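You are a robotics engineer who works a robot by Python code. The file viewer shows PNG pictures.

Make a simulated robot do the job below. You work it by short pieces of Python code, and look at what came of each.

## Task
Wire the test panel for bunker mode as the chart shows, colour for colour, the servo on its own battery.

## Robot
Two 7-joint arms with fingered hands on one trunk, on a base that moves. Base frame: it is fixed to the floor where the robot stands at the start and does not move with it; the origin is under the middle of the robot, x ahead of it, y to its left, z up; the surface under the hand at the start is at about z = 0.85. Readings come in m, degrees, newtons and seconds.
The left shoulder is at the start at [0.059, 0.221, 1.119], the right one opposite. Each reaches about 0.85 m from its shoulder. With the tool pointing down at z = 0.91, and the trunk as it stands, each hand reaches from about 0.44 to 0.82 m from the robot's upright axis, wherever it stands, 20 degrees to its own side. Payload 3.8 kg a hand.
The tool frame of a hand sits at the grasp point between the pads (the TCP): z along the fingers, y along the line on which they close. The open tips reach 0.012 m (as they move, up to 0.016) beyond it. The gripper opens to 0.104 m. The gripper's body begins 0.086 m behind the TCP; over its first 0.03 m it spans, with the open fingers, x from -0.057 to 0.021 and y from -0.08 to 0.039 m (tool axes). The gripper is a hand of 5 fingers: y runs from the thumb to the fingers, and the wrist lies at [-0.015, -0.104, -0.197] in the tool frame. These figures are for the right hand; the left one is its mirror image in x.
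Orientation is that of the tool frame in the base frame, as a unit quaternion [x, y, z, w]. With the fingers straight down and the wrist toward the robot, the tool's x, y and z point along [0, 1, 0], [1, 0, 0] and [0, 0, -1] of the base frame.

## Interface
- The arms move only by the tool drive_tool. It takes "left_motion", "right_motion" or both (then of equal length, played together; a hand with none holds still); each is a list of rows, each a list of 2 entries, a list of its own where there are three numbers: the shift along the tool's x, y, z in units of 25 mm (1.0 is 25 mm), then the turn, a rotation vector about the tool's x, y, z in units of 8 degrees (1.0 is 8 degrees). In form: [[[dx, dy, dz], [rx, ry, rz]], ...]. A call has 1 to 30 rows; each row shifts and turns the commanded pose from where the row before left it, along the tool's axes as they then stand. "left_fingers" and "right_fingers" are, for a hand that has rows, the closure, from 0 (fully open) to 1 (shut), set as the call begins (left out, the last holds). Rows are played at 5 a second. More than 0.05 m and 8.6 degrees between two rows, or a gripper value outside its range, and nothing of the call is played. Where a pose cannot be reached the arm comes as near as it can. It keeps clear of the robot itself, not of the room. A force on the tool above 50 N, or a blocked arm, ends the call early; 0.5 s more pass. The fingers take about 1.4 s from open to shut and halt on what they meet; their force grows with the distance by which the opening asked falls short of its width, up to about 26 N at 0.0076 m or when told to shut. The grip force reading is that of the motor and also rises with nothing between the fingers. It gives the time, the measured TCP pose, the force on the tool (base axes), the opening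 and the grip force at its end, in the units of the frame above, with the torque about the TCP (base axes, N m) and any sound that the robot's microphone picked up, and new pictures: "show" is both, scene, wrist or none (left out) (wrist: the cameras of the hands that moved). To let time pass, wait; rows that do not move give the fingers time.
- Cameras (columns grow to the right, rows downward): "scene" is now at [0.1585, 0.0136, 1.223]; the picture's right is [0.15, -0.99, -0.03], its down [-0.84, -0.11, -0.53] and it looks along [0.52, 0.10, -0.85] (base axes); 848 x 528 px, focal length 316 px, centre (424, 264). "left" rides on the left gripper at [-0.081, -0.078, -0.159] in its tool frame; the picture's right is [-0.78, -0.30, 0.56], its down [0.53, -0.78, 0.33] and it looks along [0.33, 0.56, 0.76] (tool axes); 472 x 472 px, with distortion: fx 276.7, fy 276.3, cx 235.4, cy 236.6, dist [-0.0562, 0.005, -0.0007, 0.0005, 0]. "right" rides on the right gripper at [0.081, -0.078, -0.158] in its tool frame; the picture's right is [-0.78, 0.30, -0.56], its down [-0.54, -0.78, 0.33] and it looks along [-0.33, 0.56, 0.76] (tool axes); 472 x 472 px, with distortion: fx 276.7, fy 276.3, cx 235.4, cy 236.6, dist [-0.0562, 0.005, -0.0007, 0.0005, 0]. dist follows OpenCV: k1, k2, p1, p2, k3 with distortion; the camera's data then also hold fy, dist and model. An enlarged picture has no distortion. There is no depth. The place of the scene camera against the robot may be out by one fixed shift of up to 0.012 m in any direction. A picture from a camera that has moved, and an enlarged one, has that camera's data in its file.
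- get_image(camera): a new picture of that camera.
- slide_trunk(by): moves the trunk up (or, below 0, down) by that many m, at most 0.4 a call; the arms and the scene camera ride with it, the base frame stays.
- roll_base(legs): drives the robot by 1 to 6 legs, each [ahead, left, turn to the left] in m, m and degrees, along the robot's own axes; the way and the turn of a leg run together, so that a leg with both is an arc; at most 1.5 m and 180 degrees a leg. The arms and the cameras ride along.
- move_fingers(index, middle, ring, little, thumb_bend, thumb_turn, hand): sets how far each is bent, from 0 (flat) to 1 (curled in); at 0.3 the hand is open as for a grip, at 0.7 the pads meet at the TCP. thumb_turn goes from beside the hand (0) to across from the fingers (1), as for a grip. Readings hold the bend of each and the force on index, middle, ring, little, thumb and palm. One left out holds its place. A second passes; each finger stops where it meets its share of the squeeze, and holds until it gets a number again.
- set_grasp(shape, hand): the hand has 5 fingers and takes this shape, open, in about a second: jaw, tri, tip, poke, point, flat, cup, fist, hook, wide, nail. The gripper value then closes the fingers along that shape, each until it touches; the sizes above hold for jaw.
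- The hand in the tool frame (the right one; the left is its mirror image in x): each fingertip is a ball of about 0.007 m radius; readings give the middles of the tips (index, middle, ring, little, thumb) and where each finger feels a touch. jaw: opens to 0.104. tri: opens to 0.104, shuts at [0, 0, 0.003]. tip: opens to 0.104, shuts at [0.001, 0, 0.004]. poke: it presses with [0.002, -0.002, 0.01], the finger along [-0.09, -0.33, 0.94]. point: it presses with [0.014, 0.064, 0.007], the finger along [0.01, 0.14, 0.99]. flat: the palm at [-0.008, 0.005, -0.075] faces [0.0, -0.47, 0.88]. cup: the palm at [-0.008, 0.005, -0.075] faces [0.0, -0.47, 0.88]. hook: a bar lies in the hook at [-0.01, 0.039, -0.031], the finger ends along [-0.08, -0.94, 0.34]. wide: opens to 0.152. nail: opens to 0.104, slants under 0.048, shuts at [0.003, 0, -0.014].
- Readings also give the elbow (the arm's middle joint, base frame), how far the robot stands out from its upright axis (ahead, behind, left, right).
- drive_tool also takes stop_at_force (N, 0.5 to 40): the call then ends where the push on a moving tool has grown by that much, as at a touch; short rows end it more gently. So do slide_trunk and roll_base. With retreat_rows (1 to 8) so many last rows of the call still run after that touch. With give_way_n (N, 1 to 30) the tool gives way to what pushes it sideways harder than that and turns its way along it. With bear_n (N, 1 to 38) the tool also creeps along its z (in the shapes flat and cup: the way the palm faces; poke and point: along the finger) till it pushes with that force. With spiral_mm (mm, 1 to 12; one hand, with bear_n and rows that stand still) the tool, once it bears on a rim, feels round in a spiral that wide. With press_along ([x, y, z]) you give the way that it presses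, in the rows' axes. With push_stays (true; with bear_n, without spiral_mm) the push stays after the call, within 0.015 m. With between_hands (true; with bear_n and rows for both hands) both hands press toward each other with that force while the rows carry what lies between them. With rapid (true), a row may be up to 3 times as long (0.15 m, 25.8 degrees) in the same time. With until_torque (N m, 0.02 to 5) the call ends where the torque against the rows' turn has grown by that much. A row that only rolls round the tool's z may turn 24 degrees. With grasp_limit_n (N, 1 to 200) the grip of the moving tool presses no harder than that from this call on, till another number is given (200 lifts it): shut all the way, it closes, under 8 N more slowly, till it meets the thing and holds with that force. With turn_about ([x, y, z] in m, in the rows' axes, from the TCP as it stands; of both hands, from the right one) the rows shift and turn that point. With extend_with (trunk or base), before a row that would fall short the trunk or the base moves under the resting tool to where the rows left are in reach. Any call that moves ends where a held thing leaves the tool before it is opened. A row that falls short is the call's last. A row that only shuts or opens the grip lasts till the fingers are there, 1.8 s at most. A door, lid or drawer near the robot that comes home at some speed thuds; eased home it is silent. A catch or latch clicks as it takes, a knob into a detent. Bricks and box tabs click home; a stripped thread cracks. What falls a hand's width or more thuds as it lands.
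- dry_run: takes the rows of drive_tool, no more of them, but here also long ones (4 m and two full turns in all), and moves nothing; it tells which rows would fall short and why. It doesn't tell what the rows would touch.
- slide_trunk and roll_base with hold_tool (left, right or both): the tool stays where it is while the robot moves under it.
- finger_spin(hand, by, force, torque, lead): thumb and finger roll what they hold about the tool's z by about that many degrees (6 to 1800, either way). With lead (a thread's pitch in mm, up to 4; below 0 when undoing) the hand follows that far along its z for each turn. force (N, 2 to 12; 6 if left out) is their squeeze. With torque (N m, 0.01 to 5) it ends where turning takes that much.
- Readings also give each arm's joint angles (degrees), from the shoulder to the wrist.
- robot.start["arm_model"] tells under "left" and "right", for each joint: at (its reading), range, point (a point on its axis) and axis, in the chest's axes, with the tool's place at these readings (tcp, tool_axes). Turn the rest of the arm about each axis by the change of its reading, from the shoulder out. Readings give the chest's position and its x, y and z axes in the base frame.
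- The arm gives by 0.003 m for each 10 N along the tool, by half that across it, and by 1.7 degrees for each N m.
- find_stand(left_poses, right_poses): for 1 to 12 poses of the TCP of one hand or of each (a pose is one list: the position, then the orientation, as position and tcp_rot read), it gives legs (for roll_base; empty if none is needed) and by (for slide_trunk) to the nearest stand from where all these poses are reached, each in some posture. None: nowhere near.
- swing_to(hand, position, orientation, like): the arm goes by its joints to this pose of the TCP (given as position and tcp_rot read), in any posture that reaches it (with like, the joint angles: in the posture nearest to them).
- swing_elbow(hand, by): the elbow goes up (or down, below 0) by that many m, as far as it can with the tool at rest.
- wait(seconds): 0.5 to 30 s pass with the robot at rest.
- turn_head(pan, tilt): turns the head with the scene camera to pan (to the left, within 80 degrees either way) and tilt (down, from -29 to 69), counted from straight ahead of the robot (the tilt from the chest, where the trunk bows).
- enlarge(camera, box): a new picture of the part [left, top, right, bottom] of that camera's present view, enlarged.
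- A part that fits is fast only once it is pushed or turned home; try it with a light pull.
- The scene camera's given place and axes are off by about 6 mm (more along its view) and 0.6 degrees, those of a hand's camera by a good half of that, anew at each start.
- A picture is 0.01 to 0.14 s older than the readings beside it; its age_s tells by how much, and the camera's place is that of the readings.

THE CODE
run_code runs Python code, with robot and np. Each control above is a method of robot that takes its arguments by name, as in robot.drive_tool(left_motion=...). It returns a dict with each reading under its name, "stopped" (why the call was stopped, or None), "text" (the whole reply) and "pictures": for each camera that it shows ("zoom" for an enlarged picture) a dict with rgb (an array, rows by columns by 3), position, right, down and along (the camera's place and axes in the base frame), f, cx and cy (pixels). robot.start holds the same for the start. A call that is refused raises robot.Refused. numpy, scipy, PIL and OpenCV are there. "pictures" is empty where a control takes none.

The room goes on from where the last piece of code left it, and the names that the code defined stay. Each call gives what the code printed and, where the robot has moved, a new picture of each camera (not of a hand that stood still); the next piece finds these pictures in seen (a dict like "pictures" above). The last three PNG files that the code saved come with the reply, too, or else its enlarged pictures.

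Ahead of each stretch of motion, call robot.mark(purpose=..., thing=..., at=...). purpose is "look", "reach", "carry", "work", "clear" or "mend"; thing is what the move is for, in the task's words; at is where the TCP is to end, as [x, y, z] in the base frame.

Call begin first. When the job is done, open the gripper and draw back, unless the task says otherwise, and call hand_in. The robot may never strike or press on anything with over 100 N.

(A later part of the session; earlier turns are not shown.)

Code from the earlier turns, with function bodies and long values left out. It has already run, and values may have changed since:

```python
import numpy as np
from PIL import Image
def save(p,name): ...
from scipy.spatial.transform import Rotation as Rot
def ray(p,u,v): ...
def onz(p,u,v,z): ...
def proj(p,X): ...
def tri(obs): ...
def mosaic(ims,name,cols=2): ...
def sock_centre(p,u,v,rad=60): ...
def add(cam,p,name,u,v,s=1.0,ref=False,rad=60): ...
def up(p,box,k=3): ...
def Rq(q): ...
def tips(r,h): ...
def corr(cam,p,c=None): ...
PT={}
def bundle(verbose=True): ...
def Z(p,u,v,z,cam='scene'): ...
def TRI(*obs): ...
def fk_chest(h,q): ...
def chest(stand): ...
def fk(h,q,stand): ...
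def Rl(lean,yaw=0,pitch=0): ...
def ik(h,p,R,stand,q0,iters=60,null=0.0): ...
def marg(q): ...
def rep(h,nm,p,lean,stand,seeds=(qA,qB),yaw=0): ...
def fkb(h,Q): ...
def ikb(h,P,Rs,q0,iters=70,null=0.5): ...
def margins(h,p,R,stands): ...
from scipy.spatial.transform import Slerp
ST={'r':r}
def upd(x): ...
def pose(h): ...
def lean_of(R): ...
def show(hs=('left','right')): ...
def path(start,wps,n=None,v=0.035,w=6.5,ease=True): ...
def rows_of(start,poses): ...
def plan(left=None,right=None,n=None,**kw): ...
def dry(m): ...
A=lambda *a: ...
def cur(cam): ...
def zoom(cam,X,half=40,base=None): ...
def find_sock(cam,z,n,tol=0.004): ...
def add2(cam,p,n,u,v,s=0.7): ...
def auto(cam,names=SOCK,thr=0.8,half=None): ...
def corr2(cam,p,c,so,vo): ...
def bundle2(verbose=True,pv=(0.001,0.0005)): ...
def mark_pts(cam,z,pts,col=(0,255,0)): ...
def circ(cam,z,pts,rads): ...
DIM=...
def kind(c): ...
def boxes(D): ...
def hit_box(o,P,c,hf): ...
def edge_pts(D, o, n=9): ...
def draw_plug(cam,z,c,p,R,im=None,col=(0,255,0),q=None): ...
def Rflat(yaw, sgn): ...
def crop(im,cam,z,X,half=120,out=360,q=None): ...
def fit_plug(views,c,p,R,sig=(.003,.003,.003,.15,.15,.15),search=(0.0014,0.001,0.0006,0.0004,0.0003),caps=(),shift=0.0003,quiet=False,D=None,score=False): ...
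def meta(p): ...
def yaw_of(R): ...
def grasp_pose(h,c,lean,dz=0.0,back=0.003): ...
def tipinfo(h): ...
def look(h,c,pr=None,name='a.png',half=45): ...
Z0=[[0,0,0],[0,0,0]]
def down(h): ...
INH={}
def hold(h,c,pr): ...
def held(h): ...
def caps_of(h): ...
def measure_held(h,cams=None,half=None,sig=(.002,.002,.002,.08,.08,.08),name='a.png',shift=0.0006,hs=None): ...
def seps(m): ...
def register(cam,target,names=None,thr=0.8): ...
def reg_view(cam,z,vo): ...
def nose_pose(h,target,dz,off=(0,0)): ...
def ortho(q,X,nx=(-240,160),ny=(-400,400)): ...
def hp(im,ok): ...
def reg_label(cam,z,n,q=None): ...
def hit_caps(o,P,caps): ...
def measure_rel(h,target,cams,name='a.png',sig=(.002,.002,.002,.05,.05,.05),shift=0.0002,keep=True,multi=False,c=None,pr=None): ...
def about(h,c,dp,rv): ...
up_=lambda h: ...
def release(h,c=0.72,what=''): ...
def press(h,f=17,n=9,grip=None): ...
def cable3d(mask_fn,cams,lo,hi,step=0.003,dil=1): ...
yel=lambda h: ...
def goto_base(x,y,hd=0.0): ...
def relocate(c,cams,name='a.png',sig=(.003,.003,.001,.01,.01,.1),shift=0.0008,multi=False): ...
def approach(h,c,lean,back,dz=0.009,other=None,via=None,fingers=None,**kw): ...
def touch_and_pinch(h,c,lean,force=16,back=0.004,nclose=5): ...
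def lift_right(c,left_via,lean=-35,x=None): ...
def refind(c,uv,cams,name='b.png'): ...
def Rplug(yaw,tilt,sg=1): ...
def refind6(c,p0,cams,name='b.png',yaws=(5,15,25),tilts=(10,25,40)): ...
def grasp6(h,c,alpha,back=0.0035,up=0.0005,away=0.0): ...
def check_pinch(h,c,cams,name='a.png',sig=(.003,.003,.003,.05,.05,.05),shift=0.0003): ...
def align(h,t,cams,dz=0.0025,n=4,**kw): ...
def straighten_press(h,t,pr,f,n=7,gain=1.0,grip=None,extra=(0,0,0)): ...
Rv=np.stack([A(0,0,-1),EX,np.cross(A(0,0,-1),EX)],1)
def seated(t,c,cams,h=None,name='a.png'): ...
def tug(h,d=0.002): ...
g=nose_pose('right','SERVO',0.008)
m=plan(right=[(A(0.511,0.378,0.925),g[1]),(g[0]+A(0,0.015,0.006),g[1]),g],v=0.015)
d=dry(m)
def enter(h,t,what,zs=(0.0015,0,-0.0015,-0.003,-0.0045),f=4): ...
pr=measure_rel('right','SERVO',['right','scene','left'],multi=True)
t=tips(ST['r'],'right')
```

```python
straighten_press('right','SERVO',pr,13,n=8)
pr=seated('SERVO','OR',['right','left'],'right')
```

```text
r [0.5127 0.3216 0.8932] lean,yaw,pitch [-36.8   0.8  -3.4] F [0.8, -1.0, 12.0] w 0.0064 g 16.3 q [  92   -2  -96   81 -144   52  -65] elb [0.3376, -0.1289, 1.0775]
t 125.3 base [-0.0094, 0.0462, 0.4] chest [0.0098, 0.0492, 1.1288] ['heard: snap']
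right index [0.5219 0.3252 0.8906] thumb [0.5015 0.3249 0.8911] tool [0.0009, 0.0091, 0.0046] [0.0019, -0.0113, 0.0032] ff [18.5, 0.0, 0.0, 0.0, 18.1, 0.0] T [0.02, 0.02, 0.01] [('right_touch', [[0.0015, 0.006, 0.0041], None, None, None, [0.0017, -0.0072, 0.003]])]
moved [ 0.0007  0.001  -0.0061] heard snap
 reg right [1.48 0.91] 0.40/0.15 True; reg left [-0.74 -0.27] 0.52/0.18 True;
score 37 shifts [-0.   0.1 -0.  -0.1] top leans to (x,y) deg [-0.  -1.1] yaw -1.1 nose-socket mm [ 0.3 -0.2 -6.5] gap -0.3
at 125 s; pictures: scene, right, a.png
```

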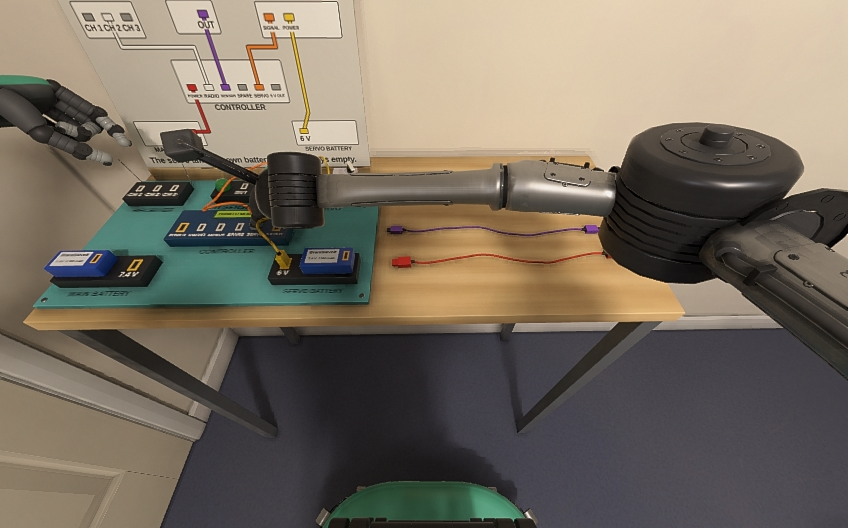

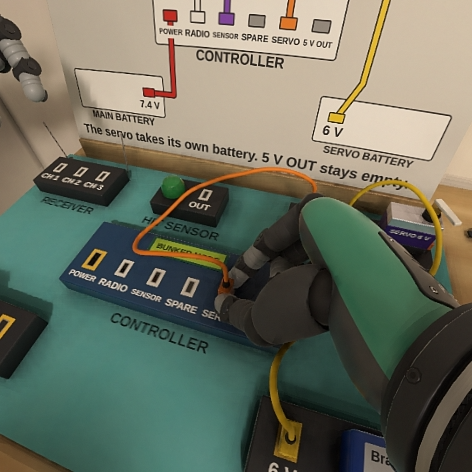

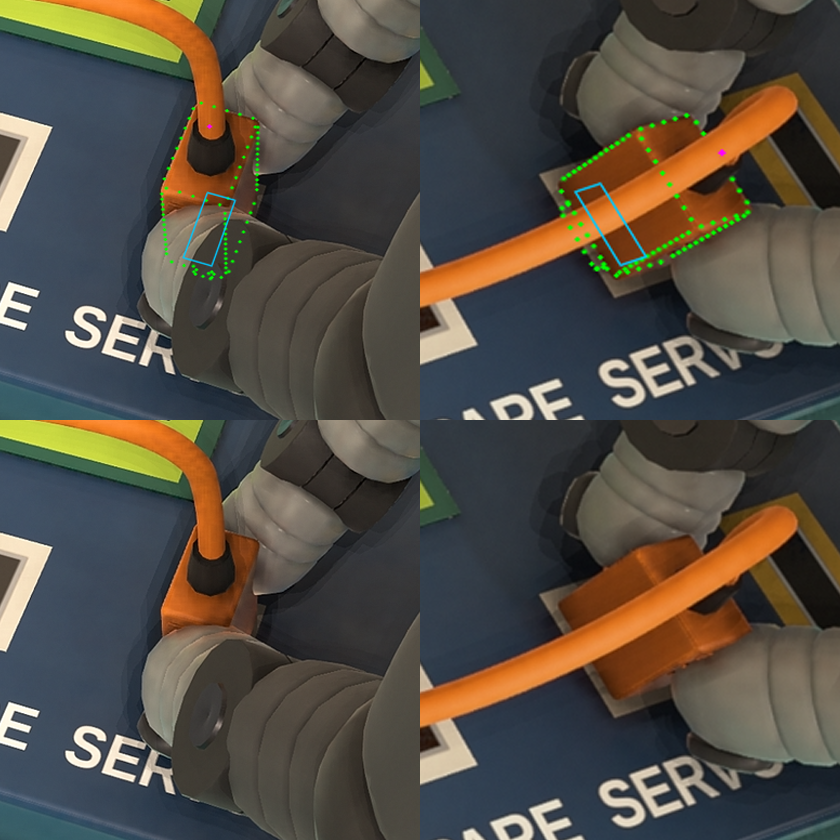

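```python
f=tug('right',0.006)
pr=seated('SERVO','OR',['right','left'],'right')
if f<-1.2 and pr[0][2]<PT['SERVO'][2]+0.0108: release('right',0.74,'orange plug in controller SERVO')
org=lambda h:(h[...,0]>5)&(h[...,0]<17)&(h[...,1]>165)&(h[...,2]>90)
C=cable3d(org,['left','right'],(0.48,0.26,0.90),(0.66,0.50,1.04),0.002,2)
for x in np.arange(0.49,0.66,0.015):
    s=C[(C[:,0]>=x)&(C[:,0]<x+.015)]
    if len(s): print('%.2f'%x,len(s),np.median(s,0),s.min(0),s.max(0))
ar=robot.enlarge(camera='right',box=[20,105,150,235])['pictures']['zoom']; al=robot.enlarge(camera='left',box=[170,210,330,370])['pictures']['zoom']; asx=robot.enlarge(camera='scene',box=[100,130,260,230])['pictures']['zoom']
mosaic([ar,al,asx],'b.png',3)
```

```text
tug F [1.4, 0.1, 5.5] [1.07, -0.26, 6.07] moved [-0.0006  0.0007  0.001 ] heard None
 reg right [ 0.25 -0.12] 0.37/0.14 True; reg left [0.23 0.76] 0.53/0.17 True;
score 35 shifts [-0.1  0.1 -0.  -0.2] top leans to (x,y) deg [-0.1 -0.8] yaw -0.9 nose-socket mm [ 0.1  0.1 -6.4] gap -0.2
0.49 110 [0.504 0.376 0.932] [0.5   0.356 0.92 ] [0.504 0.39  0.958]
0.51 341 [0.51  0.366 0.922] [0.506 0.328 0.9  ] [0.518 0.404 0.96 ]
0.52 36 [0.526 0.406 0.902] [0.52  0.402 0.9  ] [0.534 0.408 0.908]
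0.54 20 [0.543 0.406 0.9  ] [0.536 0.402 0.9  ] [0.548 0.408 0.902]
0.55 55 [0.558 0.398 0.902] [0.55  0.392 0.9  ] [0.564 0.404 1.   ]
0.57 63 [0.572 0.388 0.91 ] [0.566 0.382 0.902] [0.578 0.396 0.918]
0.58 240 [0.59  0.352 0.928] [0.58  0.312 0.912] [0.594 0.384 0.948]
0.60 400 [0.602 0.316 0.932] [0.596 0.286 0.916] [0.608 0.354 0.942]
0.61 175 [0.614 0.288 0.92 ] [0.61  0.282 0.904] [0.624 0.316 0.93 ]
0.63 1 [0.626 0.282 0.902] [0.626 0.282 0.902] [0.626 0.282 0.902]
at 126 s; pictures: scene, a.png
```

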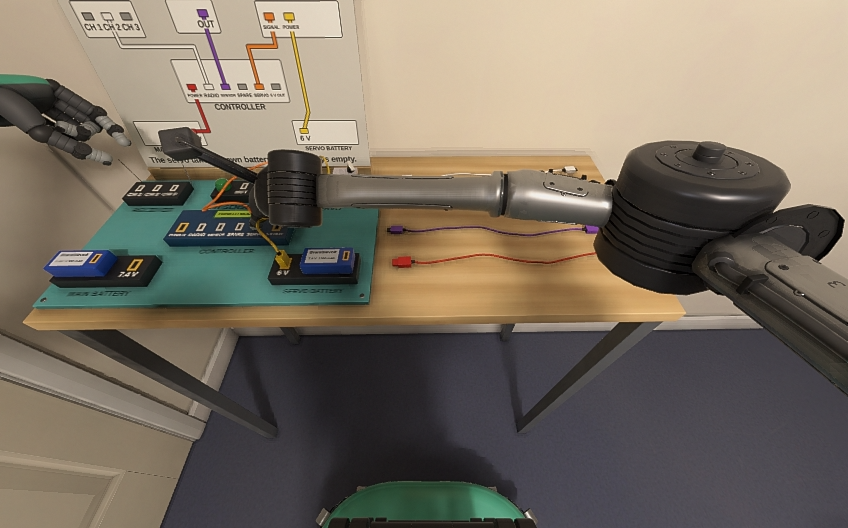

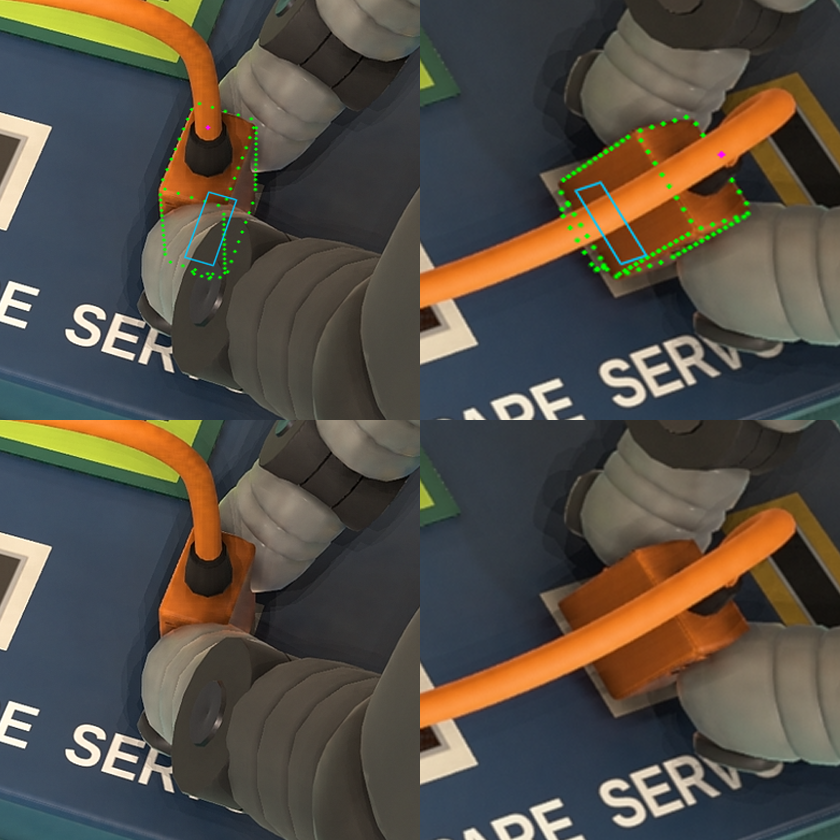

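```python
def tug(h,pull=2.5):
    p,R=pose(h); r=ST['r']; F0=max(0,r.get(h+'_mean force',r[h+'_ft_force'])[2]); tot=0.0011*F0+0.006
    rows=rows_of((p,R),[(p+A(0,0,s),R) for s in np.linspace(0,tot,int(np.ceil(tot/0.002))+1)[1:]])
    upd(robot.drive_tool(**{h+'_motion':rows},stop_at_force=F0+pull)); r=ST['r']; print('tug from',F0,'F',r[h+'_ft_force'],'moved',pose(h)[0]-p,'heard',r.get('heard')); return r
r=tug('right')
pr=seated('SERVO','OR',['right','left'],'right')
if pr[0][2]<PT['SERVO'][2]+0.0108 and (r['stopped'] or r['right_ft_force'][2]<-1.2): release('right',0.74,'orange plug in controller SERVO')
ar=robot.enlarge(camera='right',box=[20,105,150,235])['pictures']['zoom']; al=robot.enlarge(camera='left',box=[170,210,330,370])['pictures']['zoom']; asx=robot.enlarge(camera='scene',box=[100,130,260,230])['pictures']['zoom']
Image.fromarray(np.hstack([np.pad(ar['rgb'],((0,56),(0,0),(0,0))),np.pad(al['rgb'],((0,56),(0,0),(0,0))),asx['rgb']])).save('c.png')
```

```text
STOPPED: stopped in row 7 (right hand): the force on the tool changed by as much as was asked; the commanded pose now lies on the row's line, as far along as the tool got
tug from 6.07 F [-0.5, 1.2, -1.4] moved [-0.0009  0.0008  0.0038] heard None
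 reg right [0.22 1.38] 0.43/0.16 True; reg left [-0.04  1.87] 0.50/0.19 True;
score 31 shifts [-0.  -0.   0.1  0. ] top leans to (x,y) deg [-2.6 -0.9] yaw 4.1 nose-socket mm [ 0.2  0.1 -5.2] gap 1.0
at 128 s; pictures: scene, right, a.png, c.png
```

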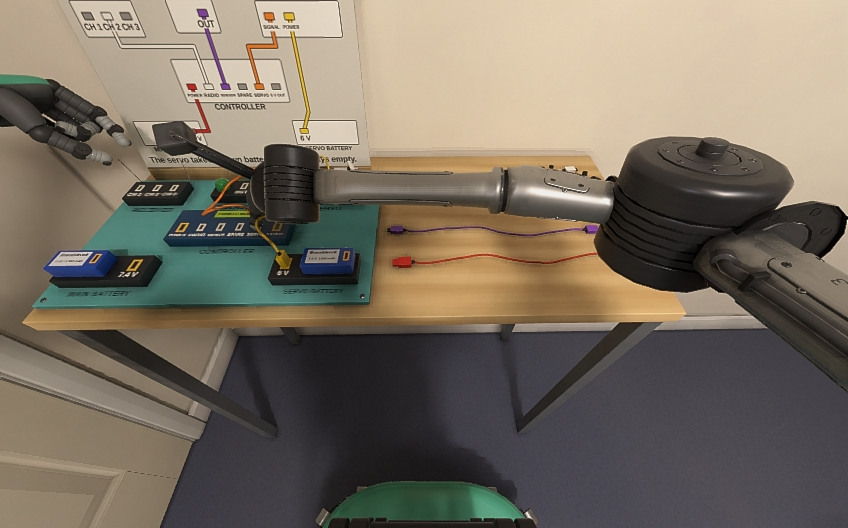

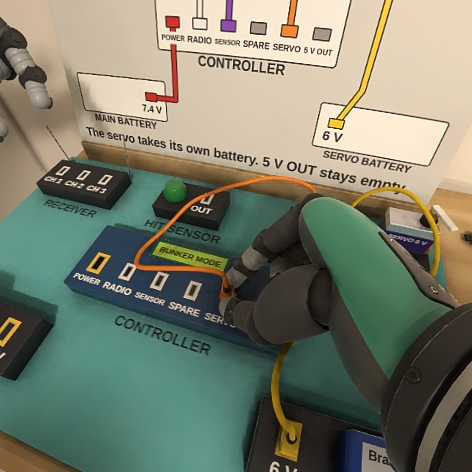

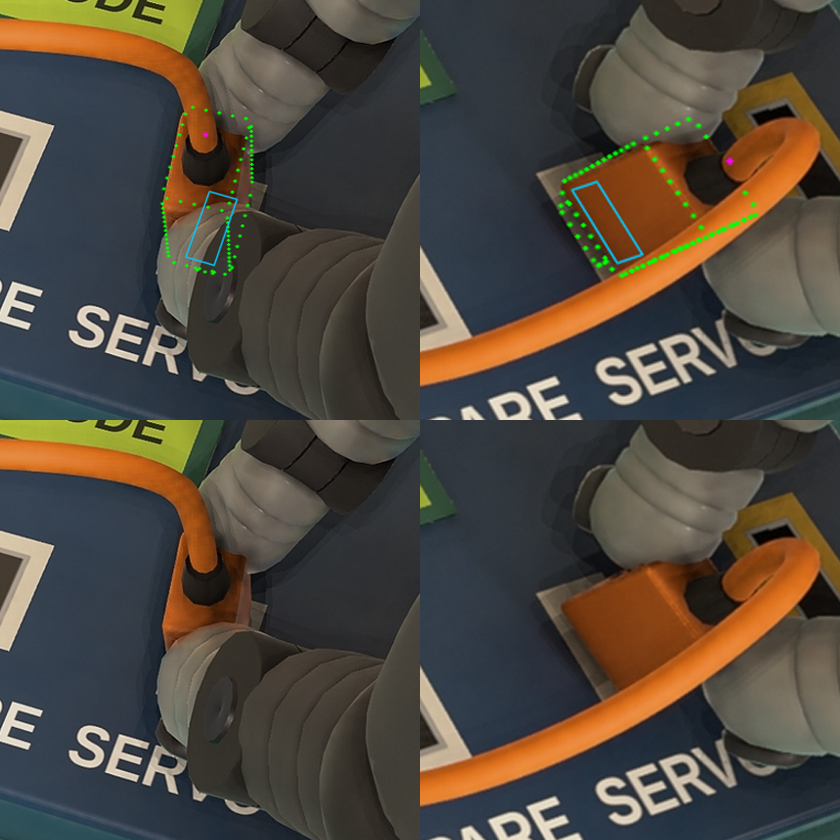

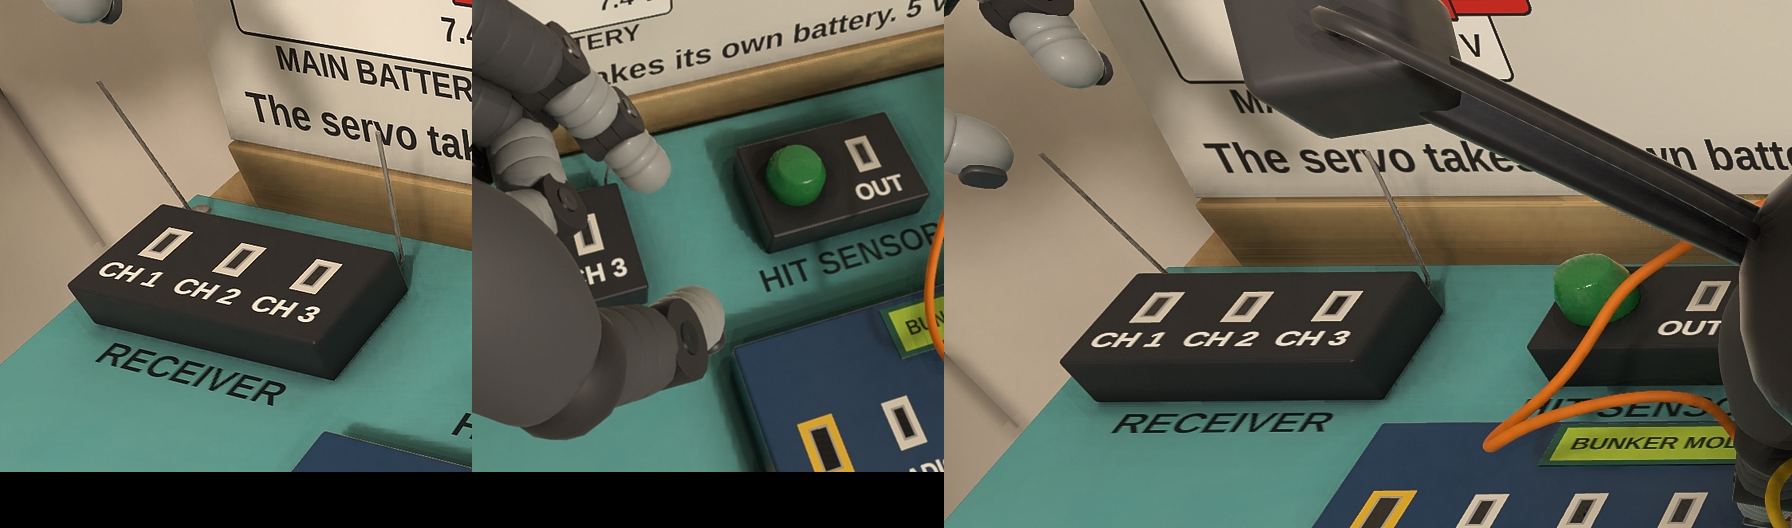

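```python
release('right',0.74,'orange plug in controller SERVO')
pr=seated('SERVO','OR',['right','left'],'right')
print('ant R',TRI(('right',ar,379,131),('scene',asx,1369-944,152)),TRI(('right',ar,402,264),('scene',asx,1427-944,282)))
print('ant L',TRI(('right',ar,99,82),('scene',asx,1043-944,154)))
```

```text
r [0.5126 0.3213 0.8984] lean,yaw,pitch [-36.4   0.7  -3.1] F [0.0, 0.0, -0.5] w 0.0284 g 0.1 q [  90   -2  -93   81 -145   54  -68] elb [0.3388, -0.1307, 1.0719]
t 129.6 base [-0.0094, 0.0462, 0.4] chest [0.0111, 0.0507, 1.128] []
 reg right [-0.73 -1.02] 0.37/0.15 True; reg left [-0.17  1.87] 0.59/0.18 True;
score 76 shifts [-0.   0.1 -0.  -0.1] top leans to (x,y) deg [-0.1 -1.4] yaw 0.3 nose-socket mm [-0.4 -0.1 -4.7] gap 1.5
ant R (array([0.6404, 0.4947, 0.9155]), [0.0007831854273594555, 0.0007831854273593408]) (array([0.628 , 0.494 , 0.8722]), [0.0004622802090632737, 0.0004622802090631897])
ant L (array([0.6246, 0.5861, 0.9244]), [0.0002850219458540367, 0.00028502194585390534])
at 130 s; pictures: scene, right, a.png
```

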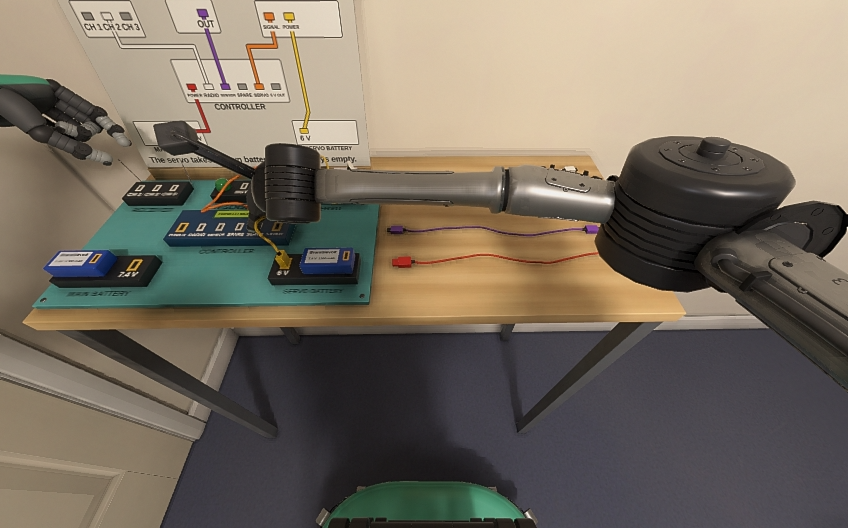

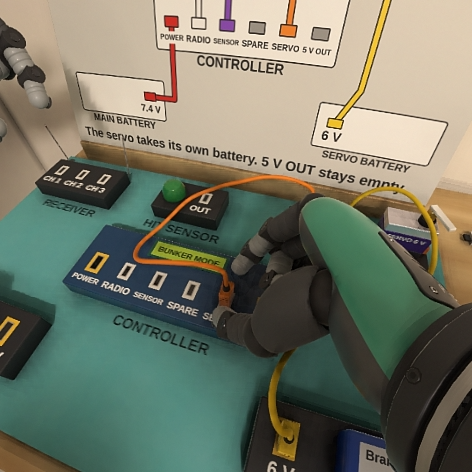

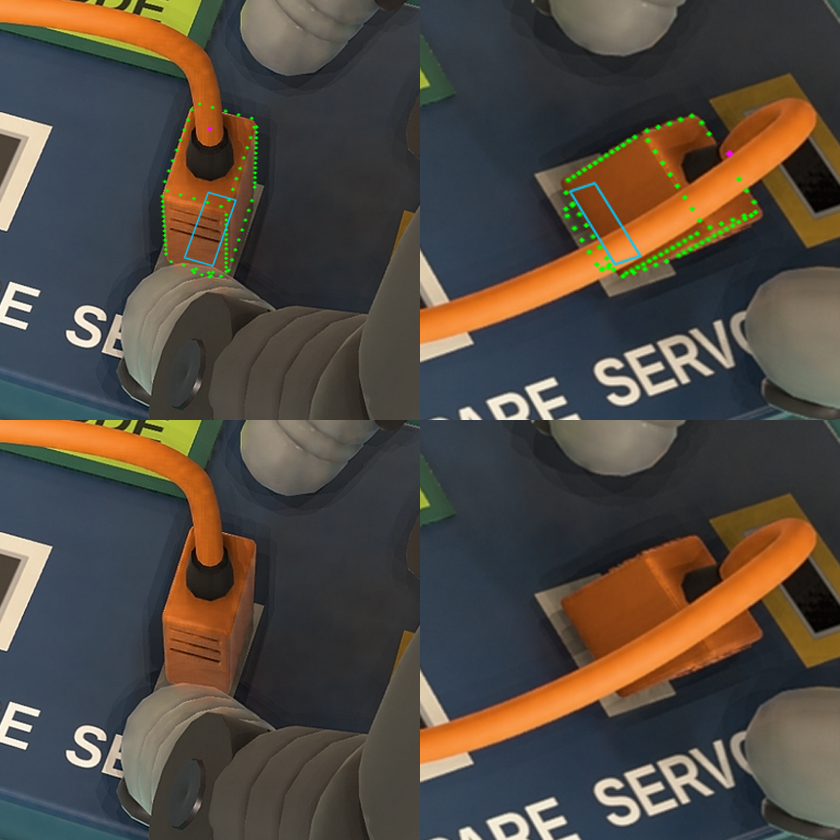

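```python
p,R=pose('right'); t=tips(ST['r'],'right'); mid=(t[0]+t[4])/2; print('pinch-plug',np.round((mid-pr[0])*1000,1))
want=pr[0]+A(0,-0.001,0.0042); dp=want-mid; print(dp)
robot.mark(purpose='mend',thing='orange plug into controller SERVO',at=(p+dp).tolist())
R2=Rl(-36.4,0.7,-1.5); tgt=(want-R2@(R.T@(mid-p)),R2)
upd(robot.drive_tool(right_motion=rows_of((p,R),path((p,R),[tgt],n=2))))
upd(robot.drive_tool(right_motion=[Z0]*3,right_fingers=1.0,grasp_limit_n=16)); show(['right']); tipinfo('right')
hold('right','OR',pr); press('right',13,7)
pr=seated('SERVO','OR',['right','left'],'right')
```

```text
pinch-plug [ 0.3 -5.4  6.5]
[-0.0003  0.0044 -0.0023]
r [0.5121 0.3266 0.8968] lean,yaw,pitch [-36.5   0.8  -1.5] F [-0.3, 0.4, 0.6] w 0.0094 g 16.0 q [  90   -3  -92   80 -143   54  -70] elb [0.3356, -0.1256, 1.0698]
t 132.8 base [-0.0094, 0.0462, 0.4] chest [0.0112, 0.0509, 1.128] []
right index [0.5223 0.3296 0.8941] thumb [0.5005 0.3272 0.8947] tool [0.0005, 0.0102, 0.0041] [-0.0005, -0.0116, 0.0019] ff [14.4, 0.0, 0.0, 0.0, 14.8, 0.0] T [0.01, -0.02, 0.03] [('right_touch', [[0.0011, 0.0058, 0.0022], None, None, None, [-0.0007, -0.007, 0.0025]])]
r [0.5133 0.3256 0.8932] lean,yaw,pitch [-36.9   1.   -1.9] F [-0.3, 1.2, 12.4] w 0.01 g 15.5 q [  89   -3  -93   79 -144   53  -69] elb [0.3357, -0.1274, 1.0653]
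t 134.4 base [-0.0094, 0.0462, 0.4] chest [0.0091, 0.0512, 1.1281] []
right index [0.5235 0.3286 0.8906] thumb [0.501  0.3284 0.8921] tool [0.0005, 0.0102, 0.0041] [0.002, -0.0123, 0.0024] ff [17.2, 0.0, 0.0, 0.0, 17.0, 0.0] T [0.02, 0.0, -0.01] [('right_touch', [[0.0014, 0.006, 0.0031], None, None, None, [0.0019, -0.0065, 0.0037]])]
moved [ 0.0012 -0.001  -0.0036] heard None
 reg right [-0.23 -1.01] 0.34/0.14 True; reg left [ 0.13 -0.25] 0.50/0.19 True;
score 39 shifts [-0.   0.1 -0.  -0.1] top leans to (x,y) deg [-0.9  0.2] yaw 1.0 nose-socket mm [ 0.1  0.2 -6.1] gap 0.1
at 134 s; pictures: scene, right, a.png
```

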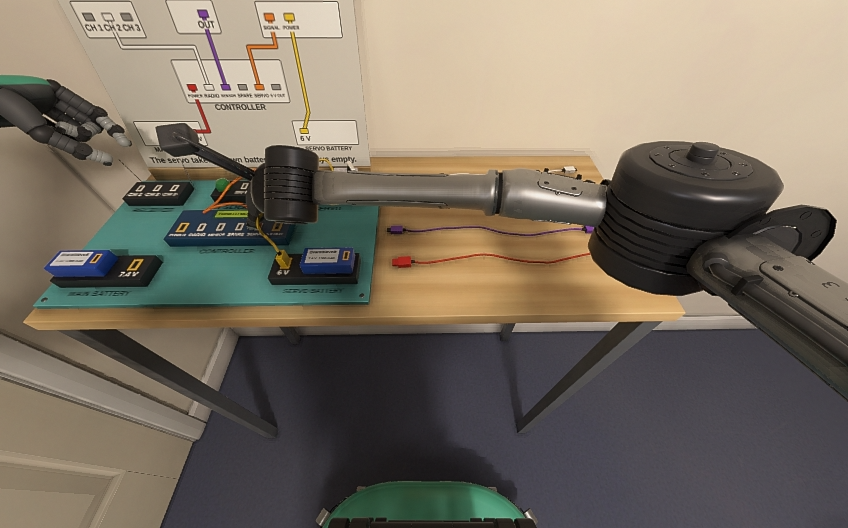

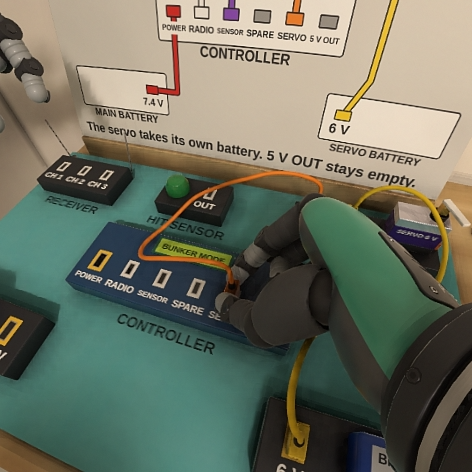

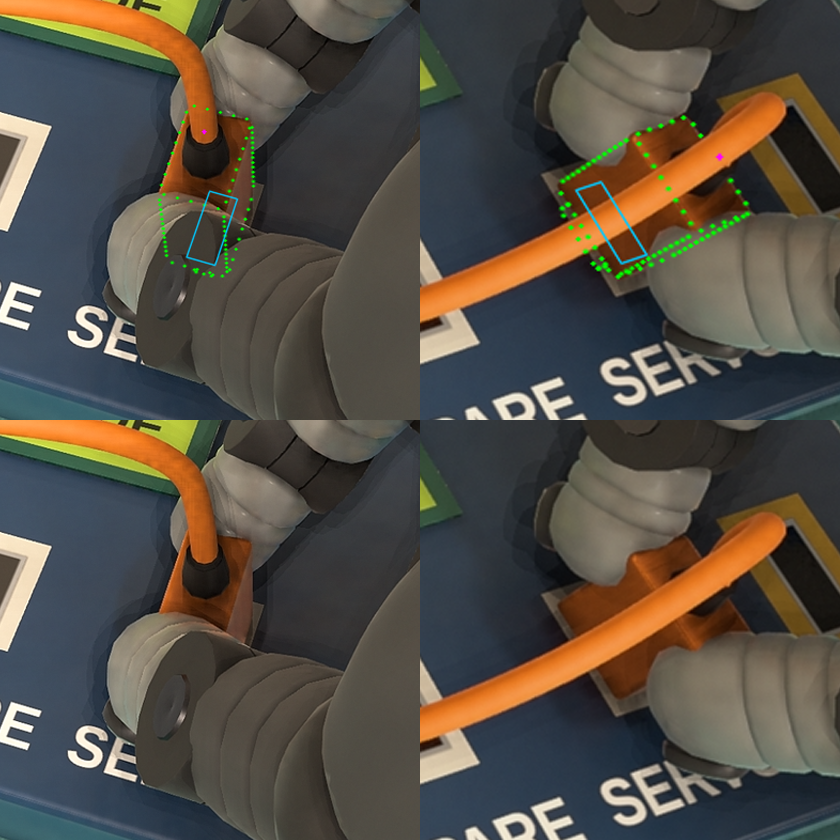

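```python
def tug(h,pull=1.5):
    p,R=pose(h); r=ST['r']; F0=max(0,r.get(h+'_mean force',r[h+'_ft_force'])[2],r[h+'_ft_force'][2]); a=0.0006*F0; tot=0.0011*F0+0.006
    S=list(np.linspace(0,a,4)[1:])+list(np.arange(a+0.001,tot,0.001)) if F0>3 else list(np.arange(0.001,tot,0.001))
    rows=rows_of((p,R),[(p+A(0,0,s),R) for s in S])
    upd(robot.drive_tool(**{h+'_motion':rows},stop_at_force=F0+pull)); r=ST['r']; print('tug from',F0,np.round(np.array(S)*1000,1),'F',r[h+'_ft_force'],'moved',pose(h)[0]-p,'heard',r.get('heard')); return r
r=tug('right',2.5)
pr=seated('SERVO','OR',['right','left'],'right')
```

```text
tug from 12.4 [ 2.5  5.   7.4  8.4  9.4 10.4 11.4 12.4 13.4 14.4 15.4 16.4 17.4 18.4 19.4] F [0.2, -0.4, -0.9] moved [-0.0011  0.0016  0.012 ] heard pop
 reg right [-0.89  0.73] 0.42/0.14 True; reg left [-0.39  0.74] 0.54/0.17 True;
score 28 shifts [-0. -0. -0. -0.] top leans to (x,y) deg [-2.4 -2. ] yaw 3.7 nose-socket mm [ 1.4  0.6 -4.4] gap 1.8
at 138 s; pictures: scene, right, a.png
```

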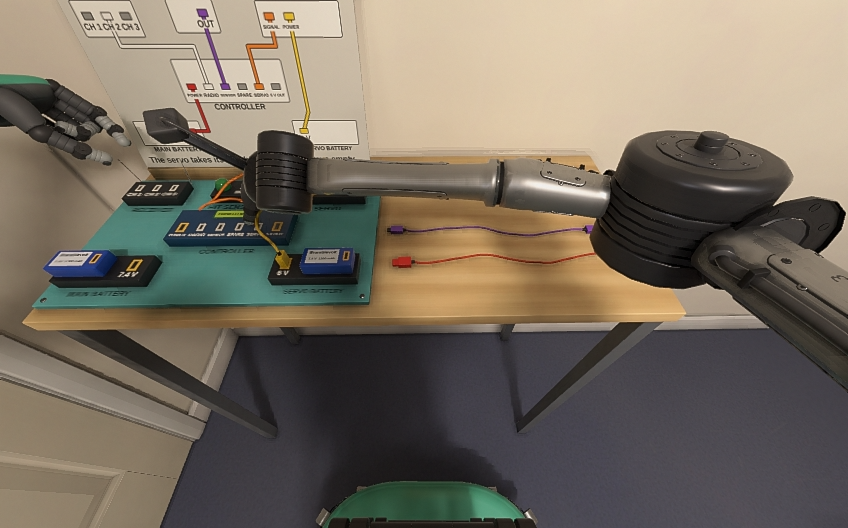

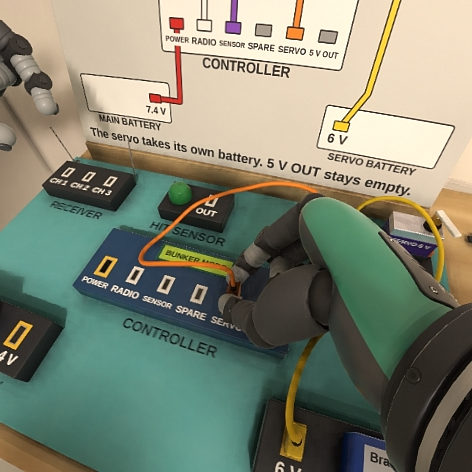

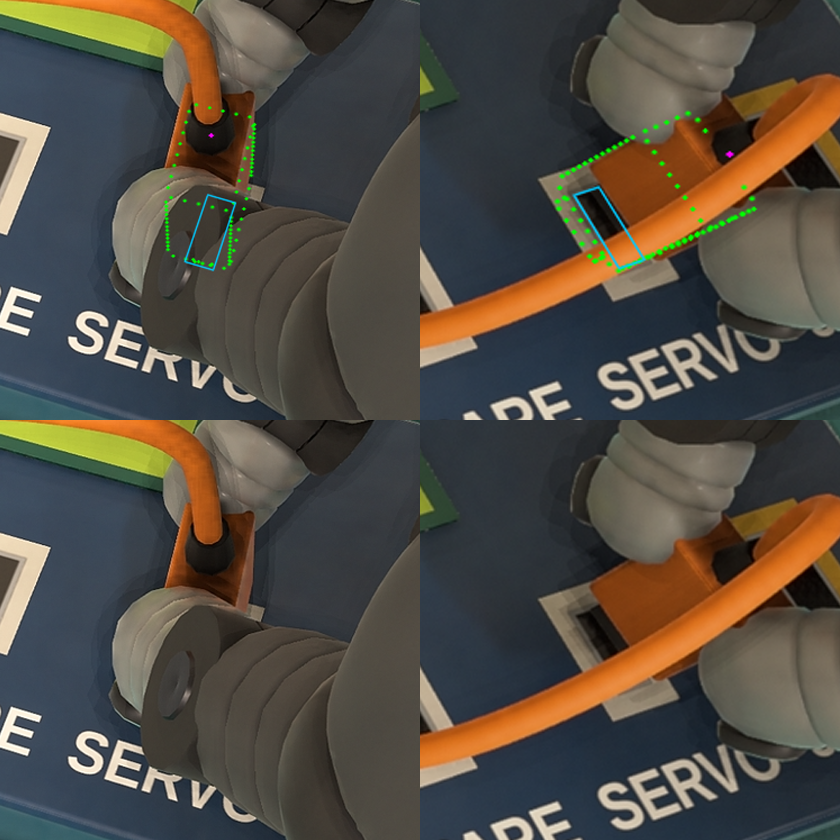

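```python
tipinfo('right')
pr=measure_rel('right','SERVO',['right','scene','left'],multi=True,pr=(PT['SERVO']+A(0,0.0005,0.0175),Rv))
```

```text
right index [0.5224 0.3302 0.9025] thumb [0.5011 0.3276 0.9018] tool [0.0005, 0.0102, 0.0041] [-0.0014, -0.0112, 0.0028] ff [14.7, 0.0, 0.1, 0.0, 14.9, 0.1] T [-0.02, 0.02, 0.02] [('right_touch', [[0.0011, 0.0055, 0.0036], None, None, None, [0.0001, -0.0066, 0.0029]])]
 reg right [-0.89  0.73] 0.42/0.14 True; reg scene [0.12 0.  ] 0.81/0.27 True; reg left [-0.39  0.74] 0.54/0.17 True;
score 58 shifts [ 0.1  0.  -0.1  0.1  0.  -0.1] top leans to (x,y) deg [-0.6 -0.8] yaw 3.8 nose-socket mm [0.6 0.2 2.9] gap 9.1
at 138 s; pictures: a.png
```

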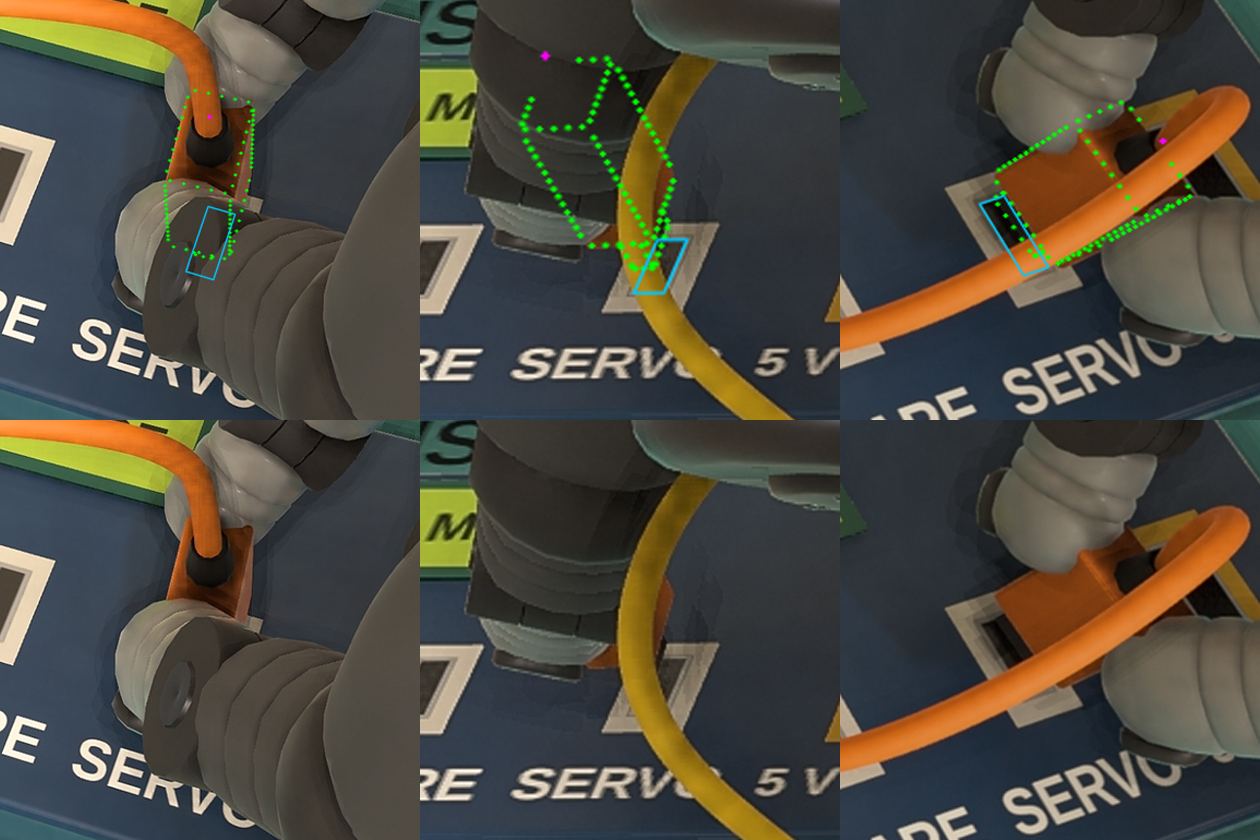

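```python
enter('right','SERVO','orange plug into controller SERVO',zs=(0.0015,0,-0.0015,-0.003,-0.0045,-0.0055))
pr=measure_rel('right','SERVO',['right','scene','left'],multi=True)
```

```text
STOPPED: stopped in row 6 (right hand): the force on the tool changed by as much as was asked; the commanded pose now lies on the row's line, as far along as the tool got
r [0.5111 0.3266 0.9004] lean,yaw,pitch [-36.5  -1.4  -1. ] F [-0.2, -0.6, 1.9] w 0.0093 g 16.0 q [  90   -4  -92   80 -143   56  -68] elb [0.3372, -0.1258, 1.0723]
t 139.4 base [-0.0094, 0.0462, 0.4] chest [0.0122, 0.0522, 1.1269] []
right index [0.5214 0.3292 0.8976] thumb [0.4989 0.3281 0.8983] tool [0.0005, 0.0102, 0.0041] [-0.0002, -0.0123, 0.0022] ff [14.9, 0.0, 0.0, 0.0, 14.8, 0.0] T [0.05, 0.01, -0.02] [('right_touch', [[0.0009, 0.0059, 0.0024], None, None, None, [0.0, -0.0064, 0.004]])]
moved [-0.0011 -0.0006 -0.0048]
 reg right [0.62 0.14] 0.38/0.15 True; reg scene [ 0.13 -0.12] 0.79/0.27 True; reg left [-0.39  0.74] 0.52/0.16 True;
score 55 shifts [ 0.  -0.  -0.   0.1 -0.  -0. ] top leans to (x,y) deg [ 2.  -0.3] yaw 1.8 nose-socket mm [-0.6 -0.2 -1.1] gap 5.1
at 139 s; pictures: scene, right, a.png
```

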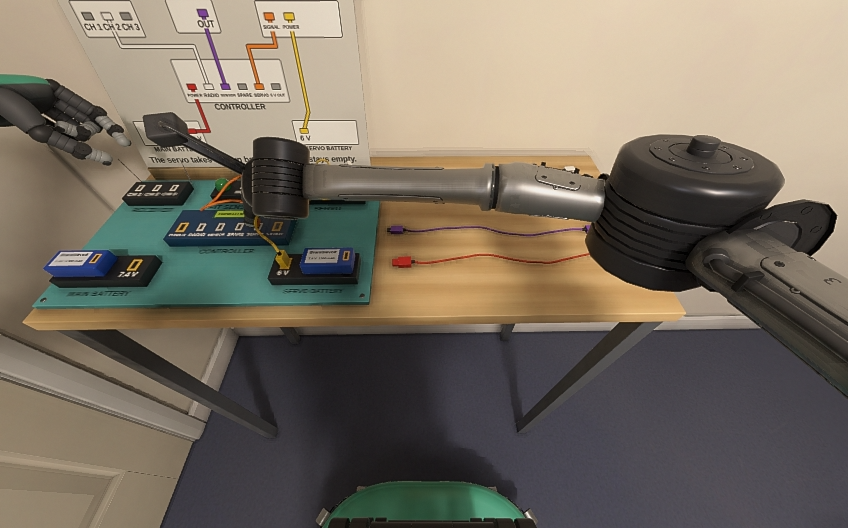

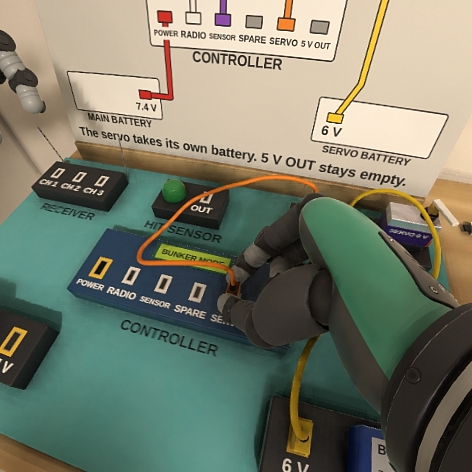

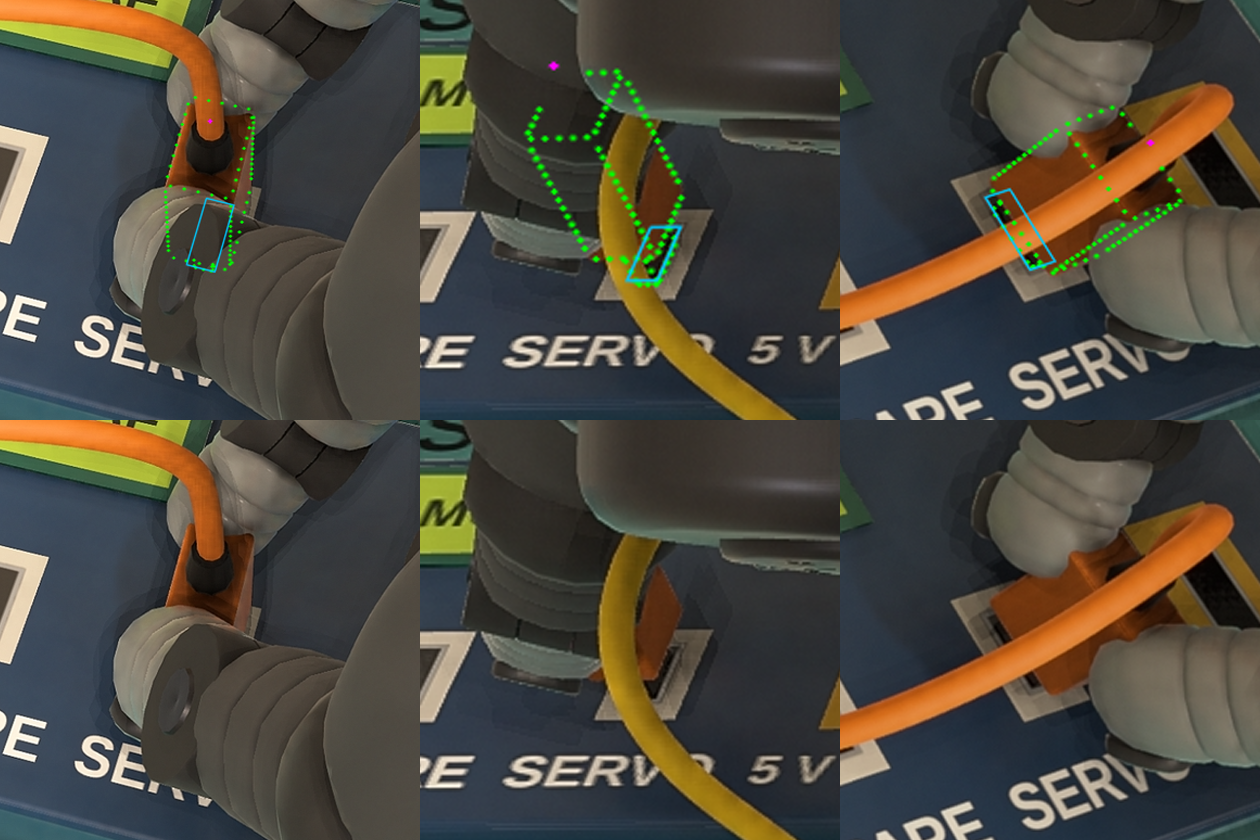

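```python
straighten_press('right','SERVO',pr,13,n=8,gain=0.7)
snap=ST['r'].get('heard')
def ease(h,n=4):
    p,R=pose(h); upd(robot.drive_tool(**{h+'_motion':[Z0]*n},bear_n=1.5,press_along=down(h))); r=ST['r']; print('ease F',r[h+'_ft_force'],r.get(h+'_mean force'),'moved',pose(h)[0]-p,'heard',r.get('heard'))
if snap: ease('right')
pr=seated('SERVO','OR',['right','left'],'right')
```

```text
r [0.5116 0.3265 0.8935] lean,yaw,pitch [-36.6  -2.1  -2.6] F [1.3, 0.7, 11.7] w 0.0099 g 16.3 q [  89   -4  -93   80 -146   56  -65] elb [0.3371, -0.1197, 1.0645]
t 141.2 base [-0.0094, 0.0462, 0.4] chest [0.0104, 0.05, 1.1285] ['heard: snap']
right index [0.522 0.329 0.891] thumb [0.5012 0.3282 0.8919] tool [0.0005, 0.0102, 0.0041] [0.0004, -0.0105, 0.0017] ff [17.5, 0.0, 0.1, 0.0, 16.6, 0.0] T [0.05, -0.03, 0.05] [('right_touch', [[0.0011, 0.0073, 0.0033], None, None, None, [0.0016, -0.0058, 0.0029]])]
moved [ 0.0005 -0.0001 -0.0069] heard snap
ease F [-1.0, 0.6, 2.9] [0.63, 0.69, 5.5] moved [-0.0003  0.0003  0.0012] heard None
 reg right [ 0.38 -0.12] 0.35/0.14 True; reg left [-0.27  0.74] 0.49/0.18 True;
score 28 shifts [ 0. -0. -0.  0.] top leans to (x,y) deg [-0.9  0.4] yaw 0.0 nose-socket mm [ 0.1  0.  -6.1] gap 0.1
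at 142 s; pictures: scene, right, a.png
```

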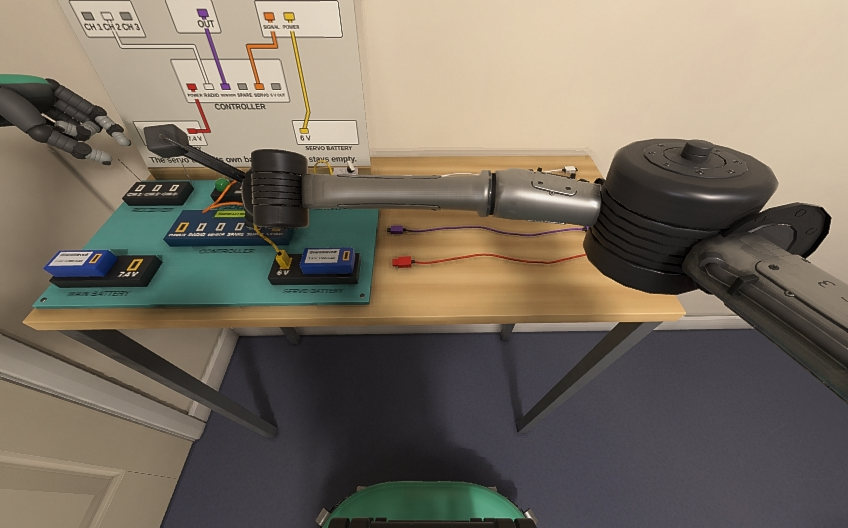

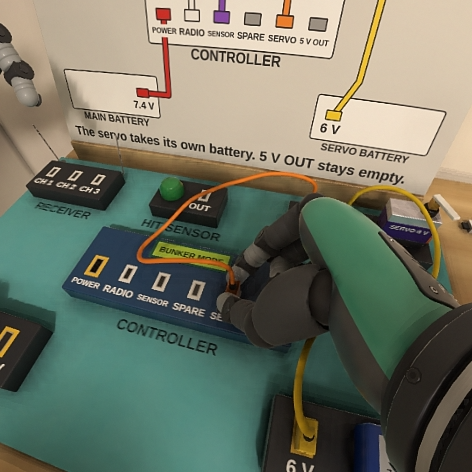

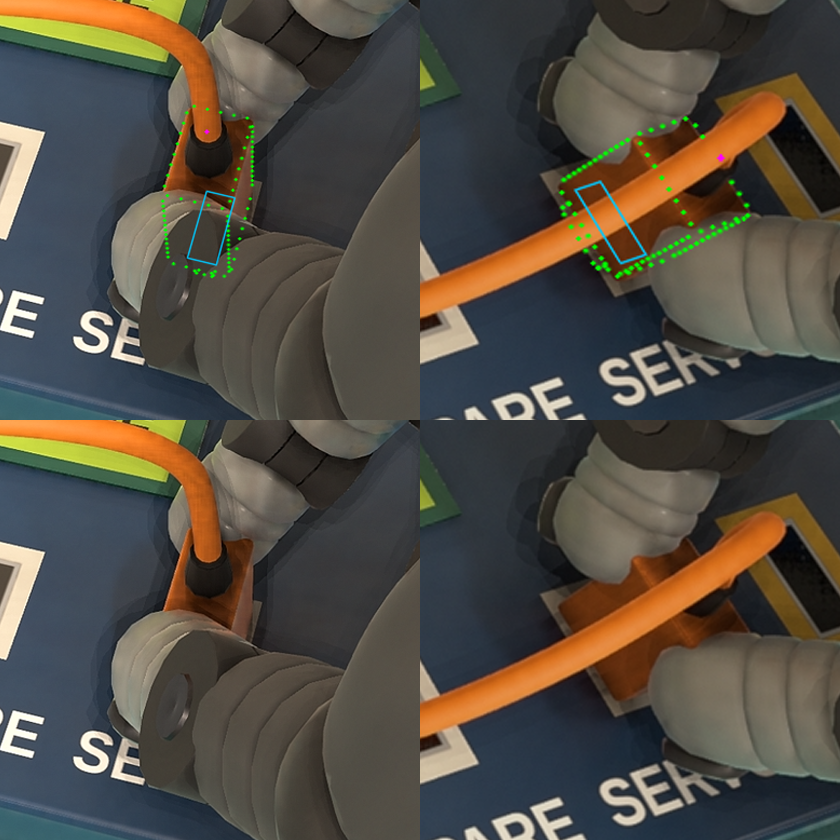

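```python
def tug(h,pull=1.2):
    p,R=pose(h); F0=max(0,ST['r'][h+'_ft_force'][2]); d=(F0+pull)/1300
    rows=rows_of((p,R),[(p+A(0,0,d/2),R),(p+A(0,0,d),R)])+[Z0]*2
    upd(robot.drive_tool(**{h+'_motion':rows})); r=ST['r']; print('tug %.1f mm F'%(d*1000),r[h+'_ft_force'],r.get(h+'_mean force'),'moved',pose(h)[0]-p,'heard',r.get('heard')); return r.get(h+'_mean force',r[h+'_ft_force'])[2]
f=tug('right')
pr=seated('SERVO','OR',['right','left'],'right')
if pr[0][2]<PT['SERVO'][2]+0.0106 and not ST['r'].get('heard'):
    release('right',0.74,'orange plug in controller SERVO'); pr=seated('SERVO','OR',['right','left'],'right')
```

```text
tug 3.2 mm F [-2.0, 0.3, -3.9] [-2.63, -0.04, -4.44] moved [0.0003 0.0004 0.0009] heard None
 reg right [-0.01  0.62] 0.36/0.14 True; reg left [-0.15  0.87] 0.52/0.18 True;
score 29 shifts [ 0.1 -0.1 -0.   0.1] top leans to (x,y) deg [3.2 0.7] yaw 0.5 nose-socket mm [-0.4 -0.2 -6.1] gap 0.1
r [0.5118 0.3267 0.896 ] lean,yaw,pitch [-36.1  -2.1  -2.4] F [0.2, -0.1, -0.9] w 0.0305 g 0.0 q [  90   -4  -93   80 -145   57  -66] elb [0.3371, -0.1246, 1.07]
t 144.9 base [-0.0094, 0.0462, 0.4] chest [0.0109, 0.0504, 1.1277] []
 reg right [-0.86 -0.52] 0.32/0.14 True; reg left [-0.27  0.87] 0.59/0.19 True;
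score 87 shifts [ 0.1  0.  -0.1  0. ] top leans to (x,y) deg [3.2 0.3] yaw -1.4 nose-socket mm [-0.9 -0.1 -5.7] gap 0.5
at 145 s; pictures: scene, right, a.png
```

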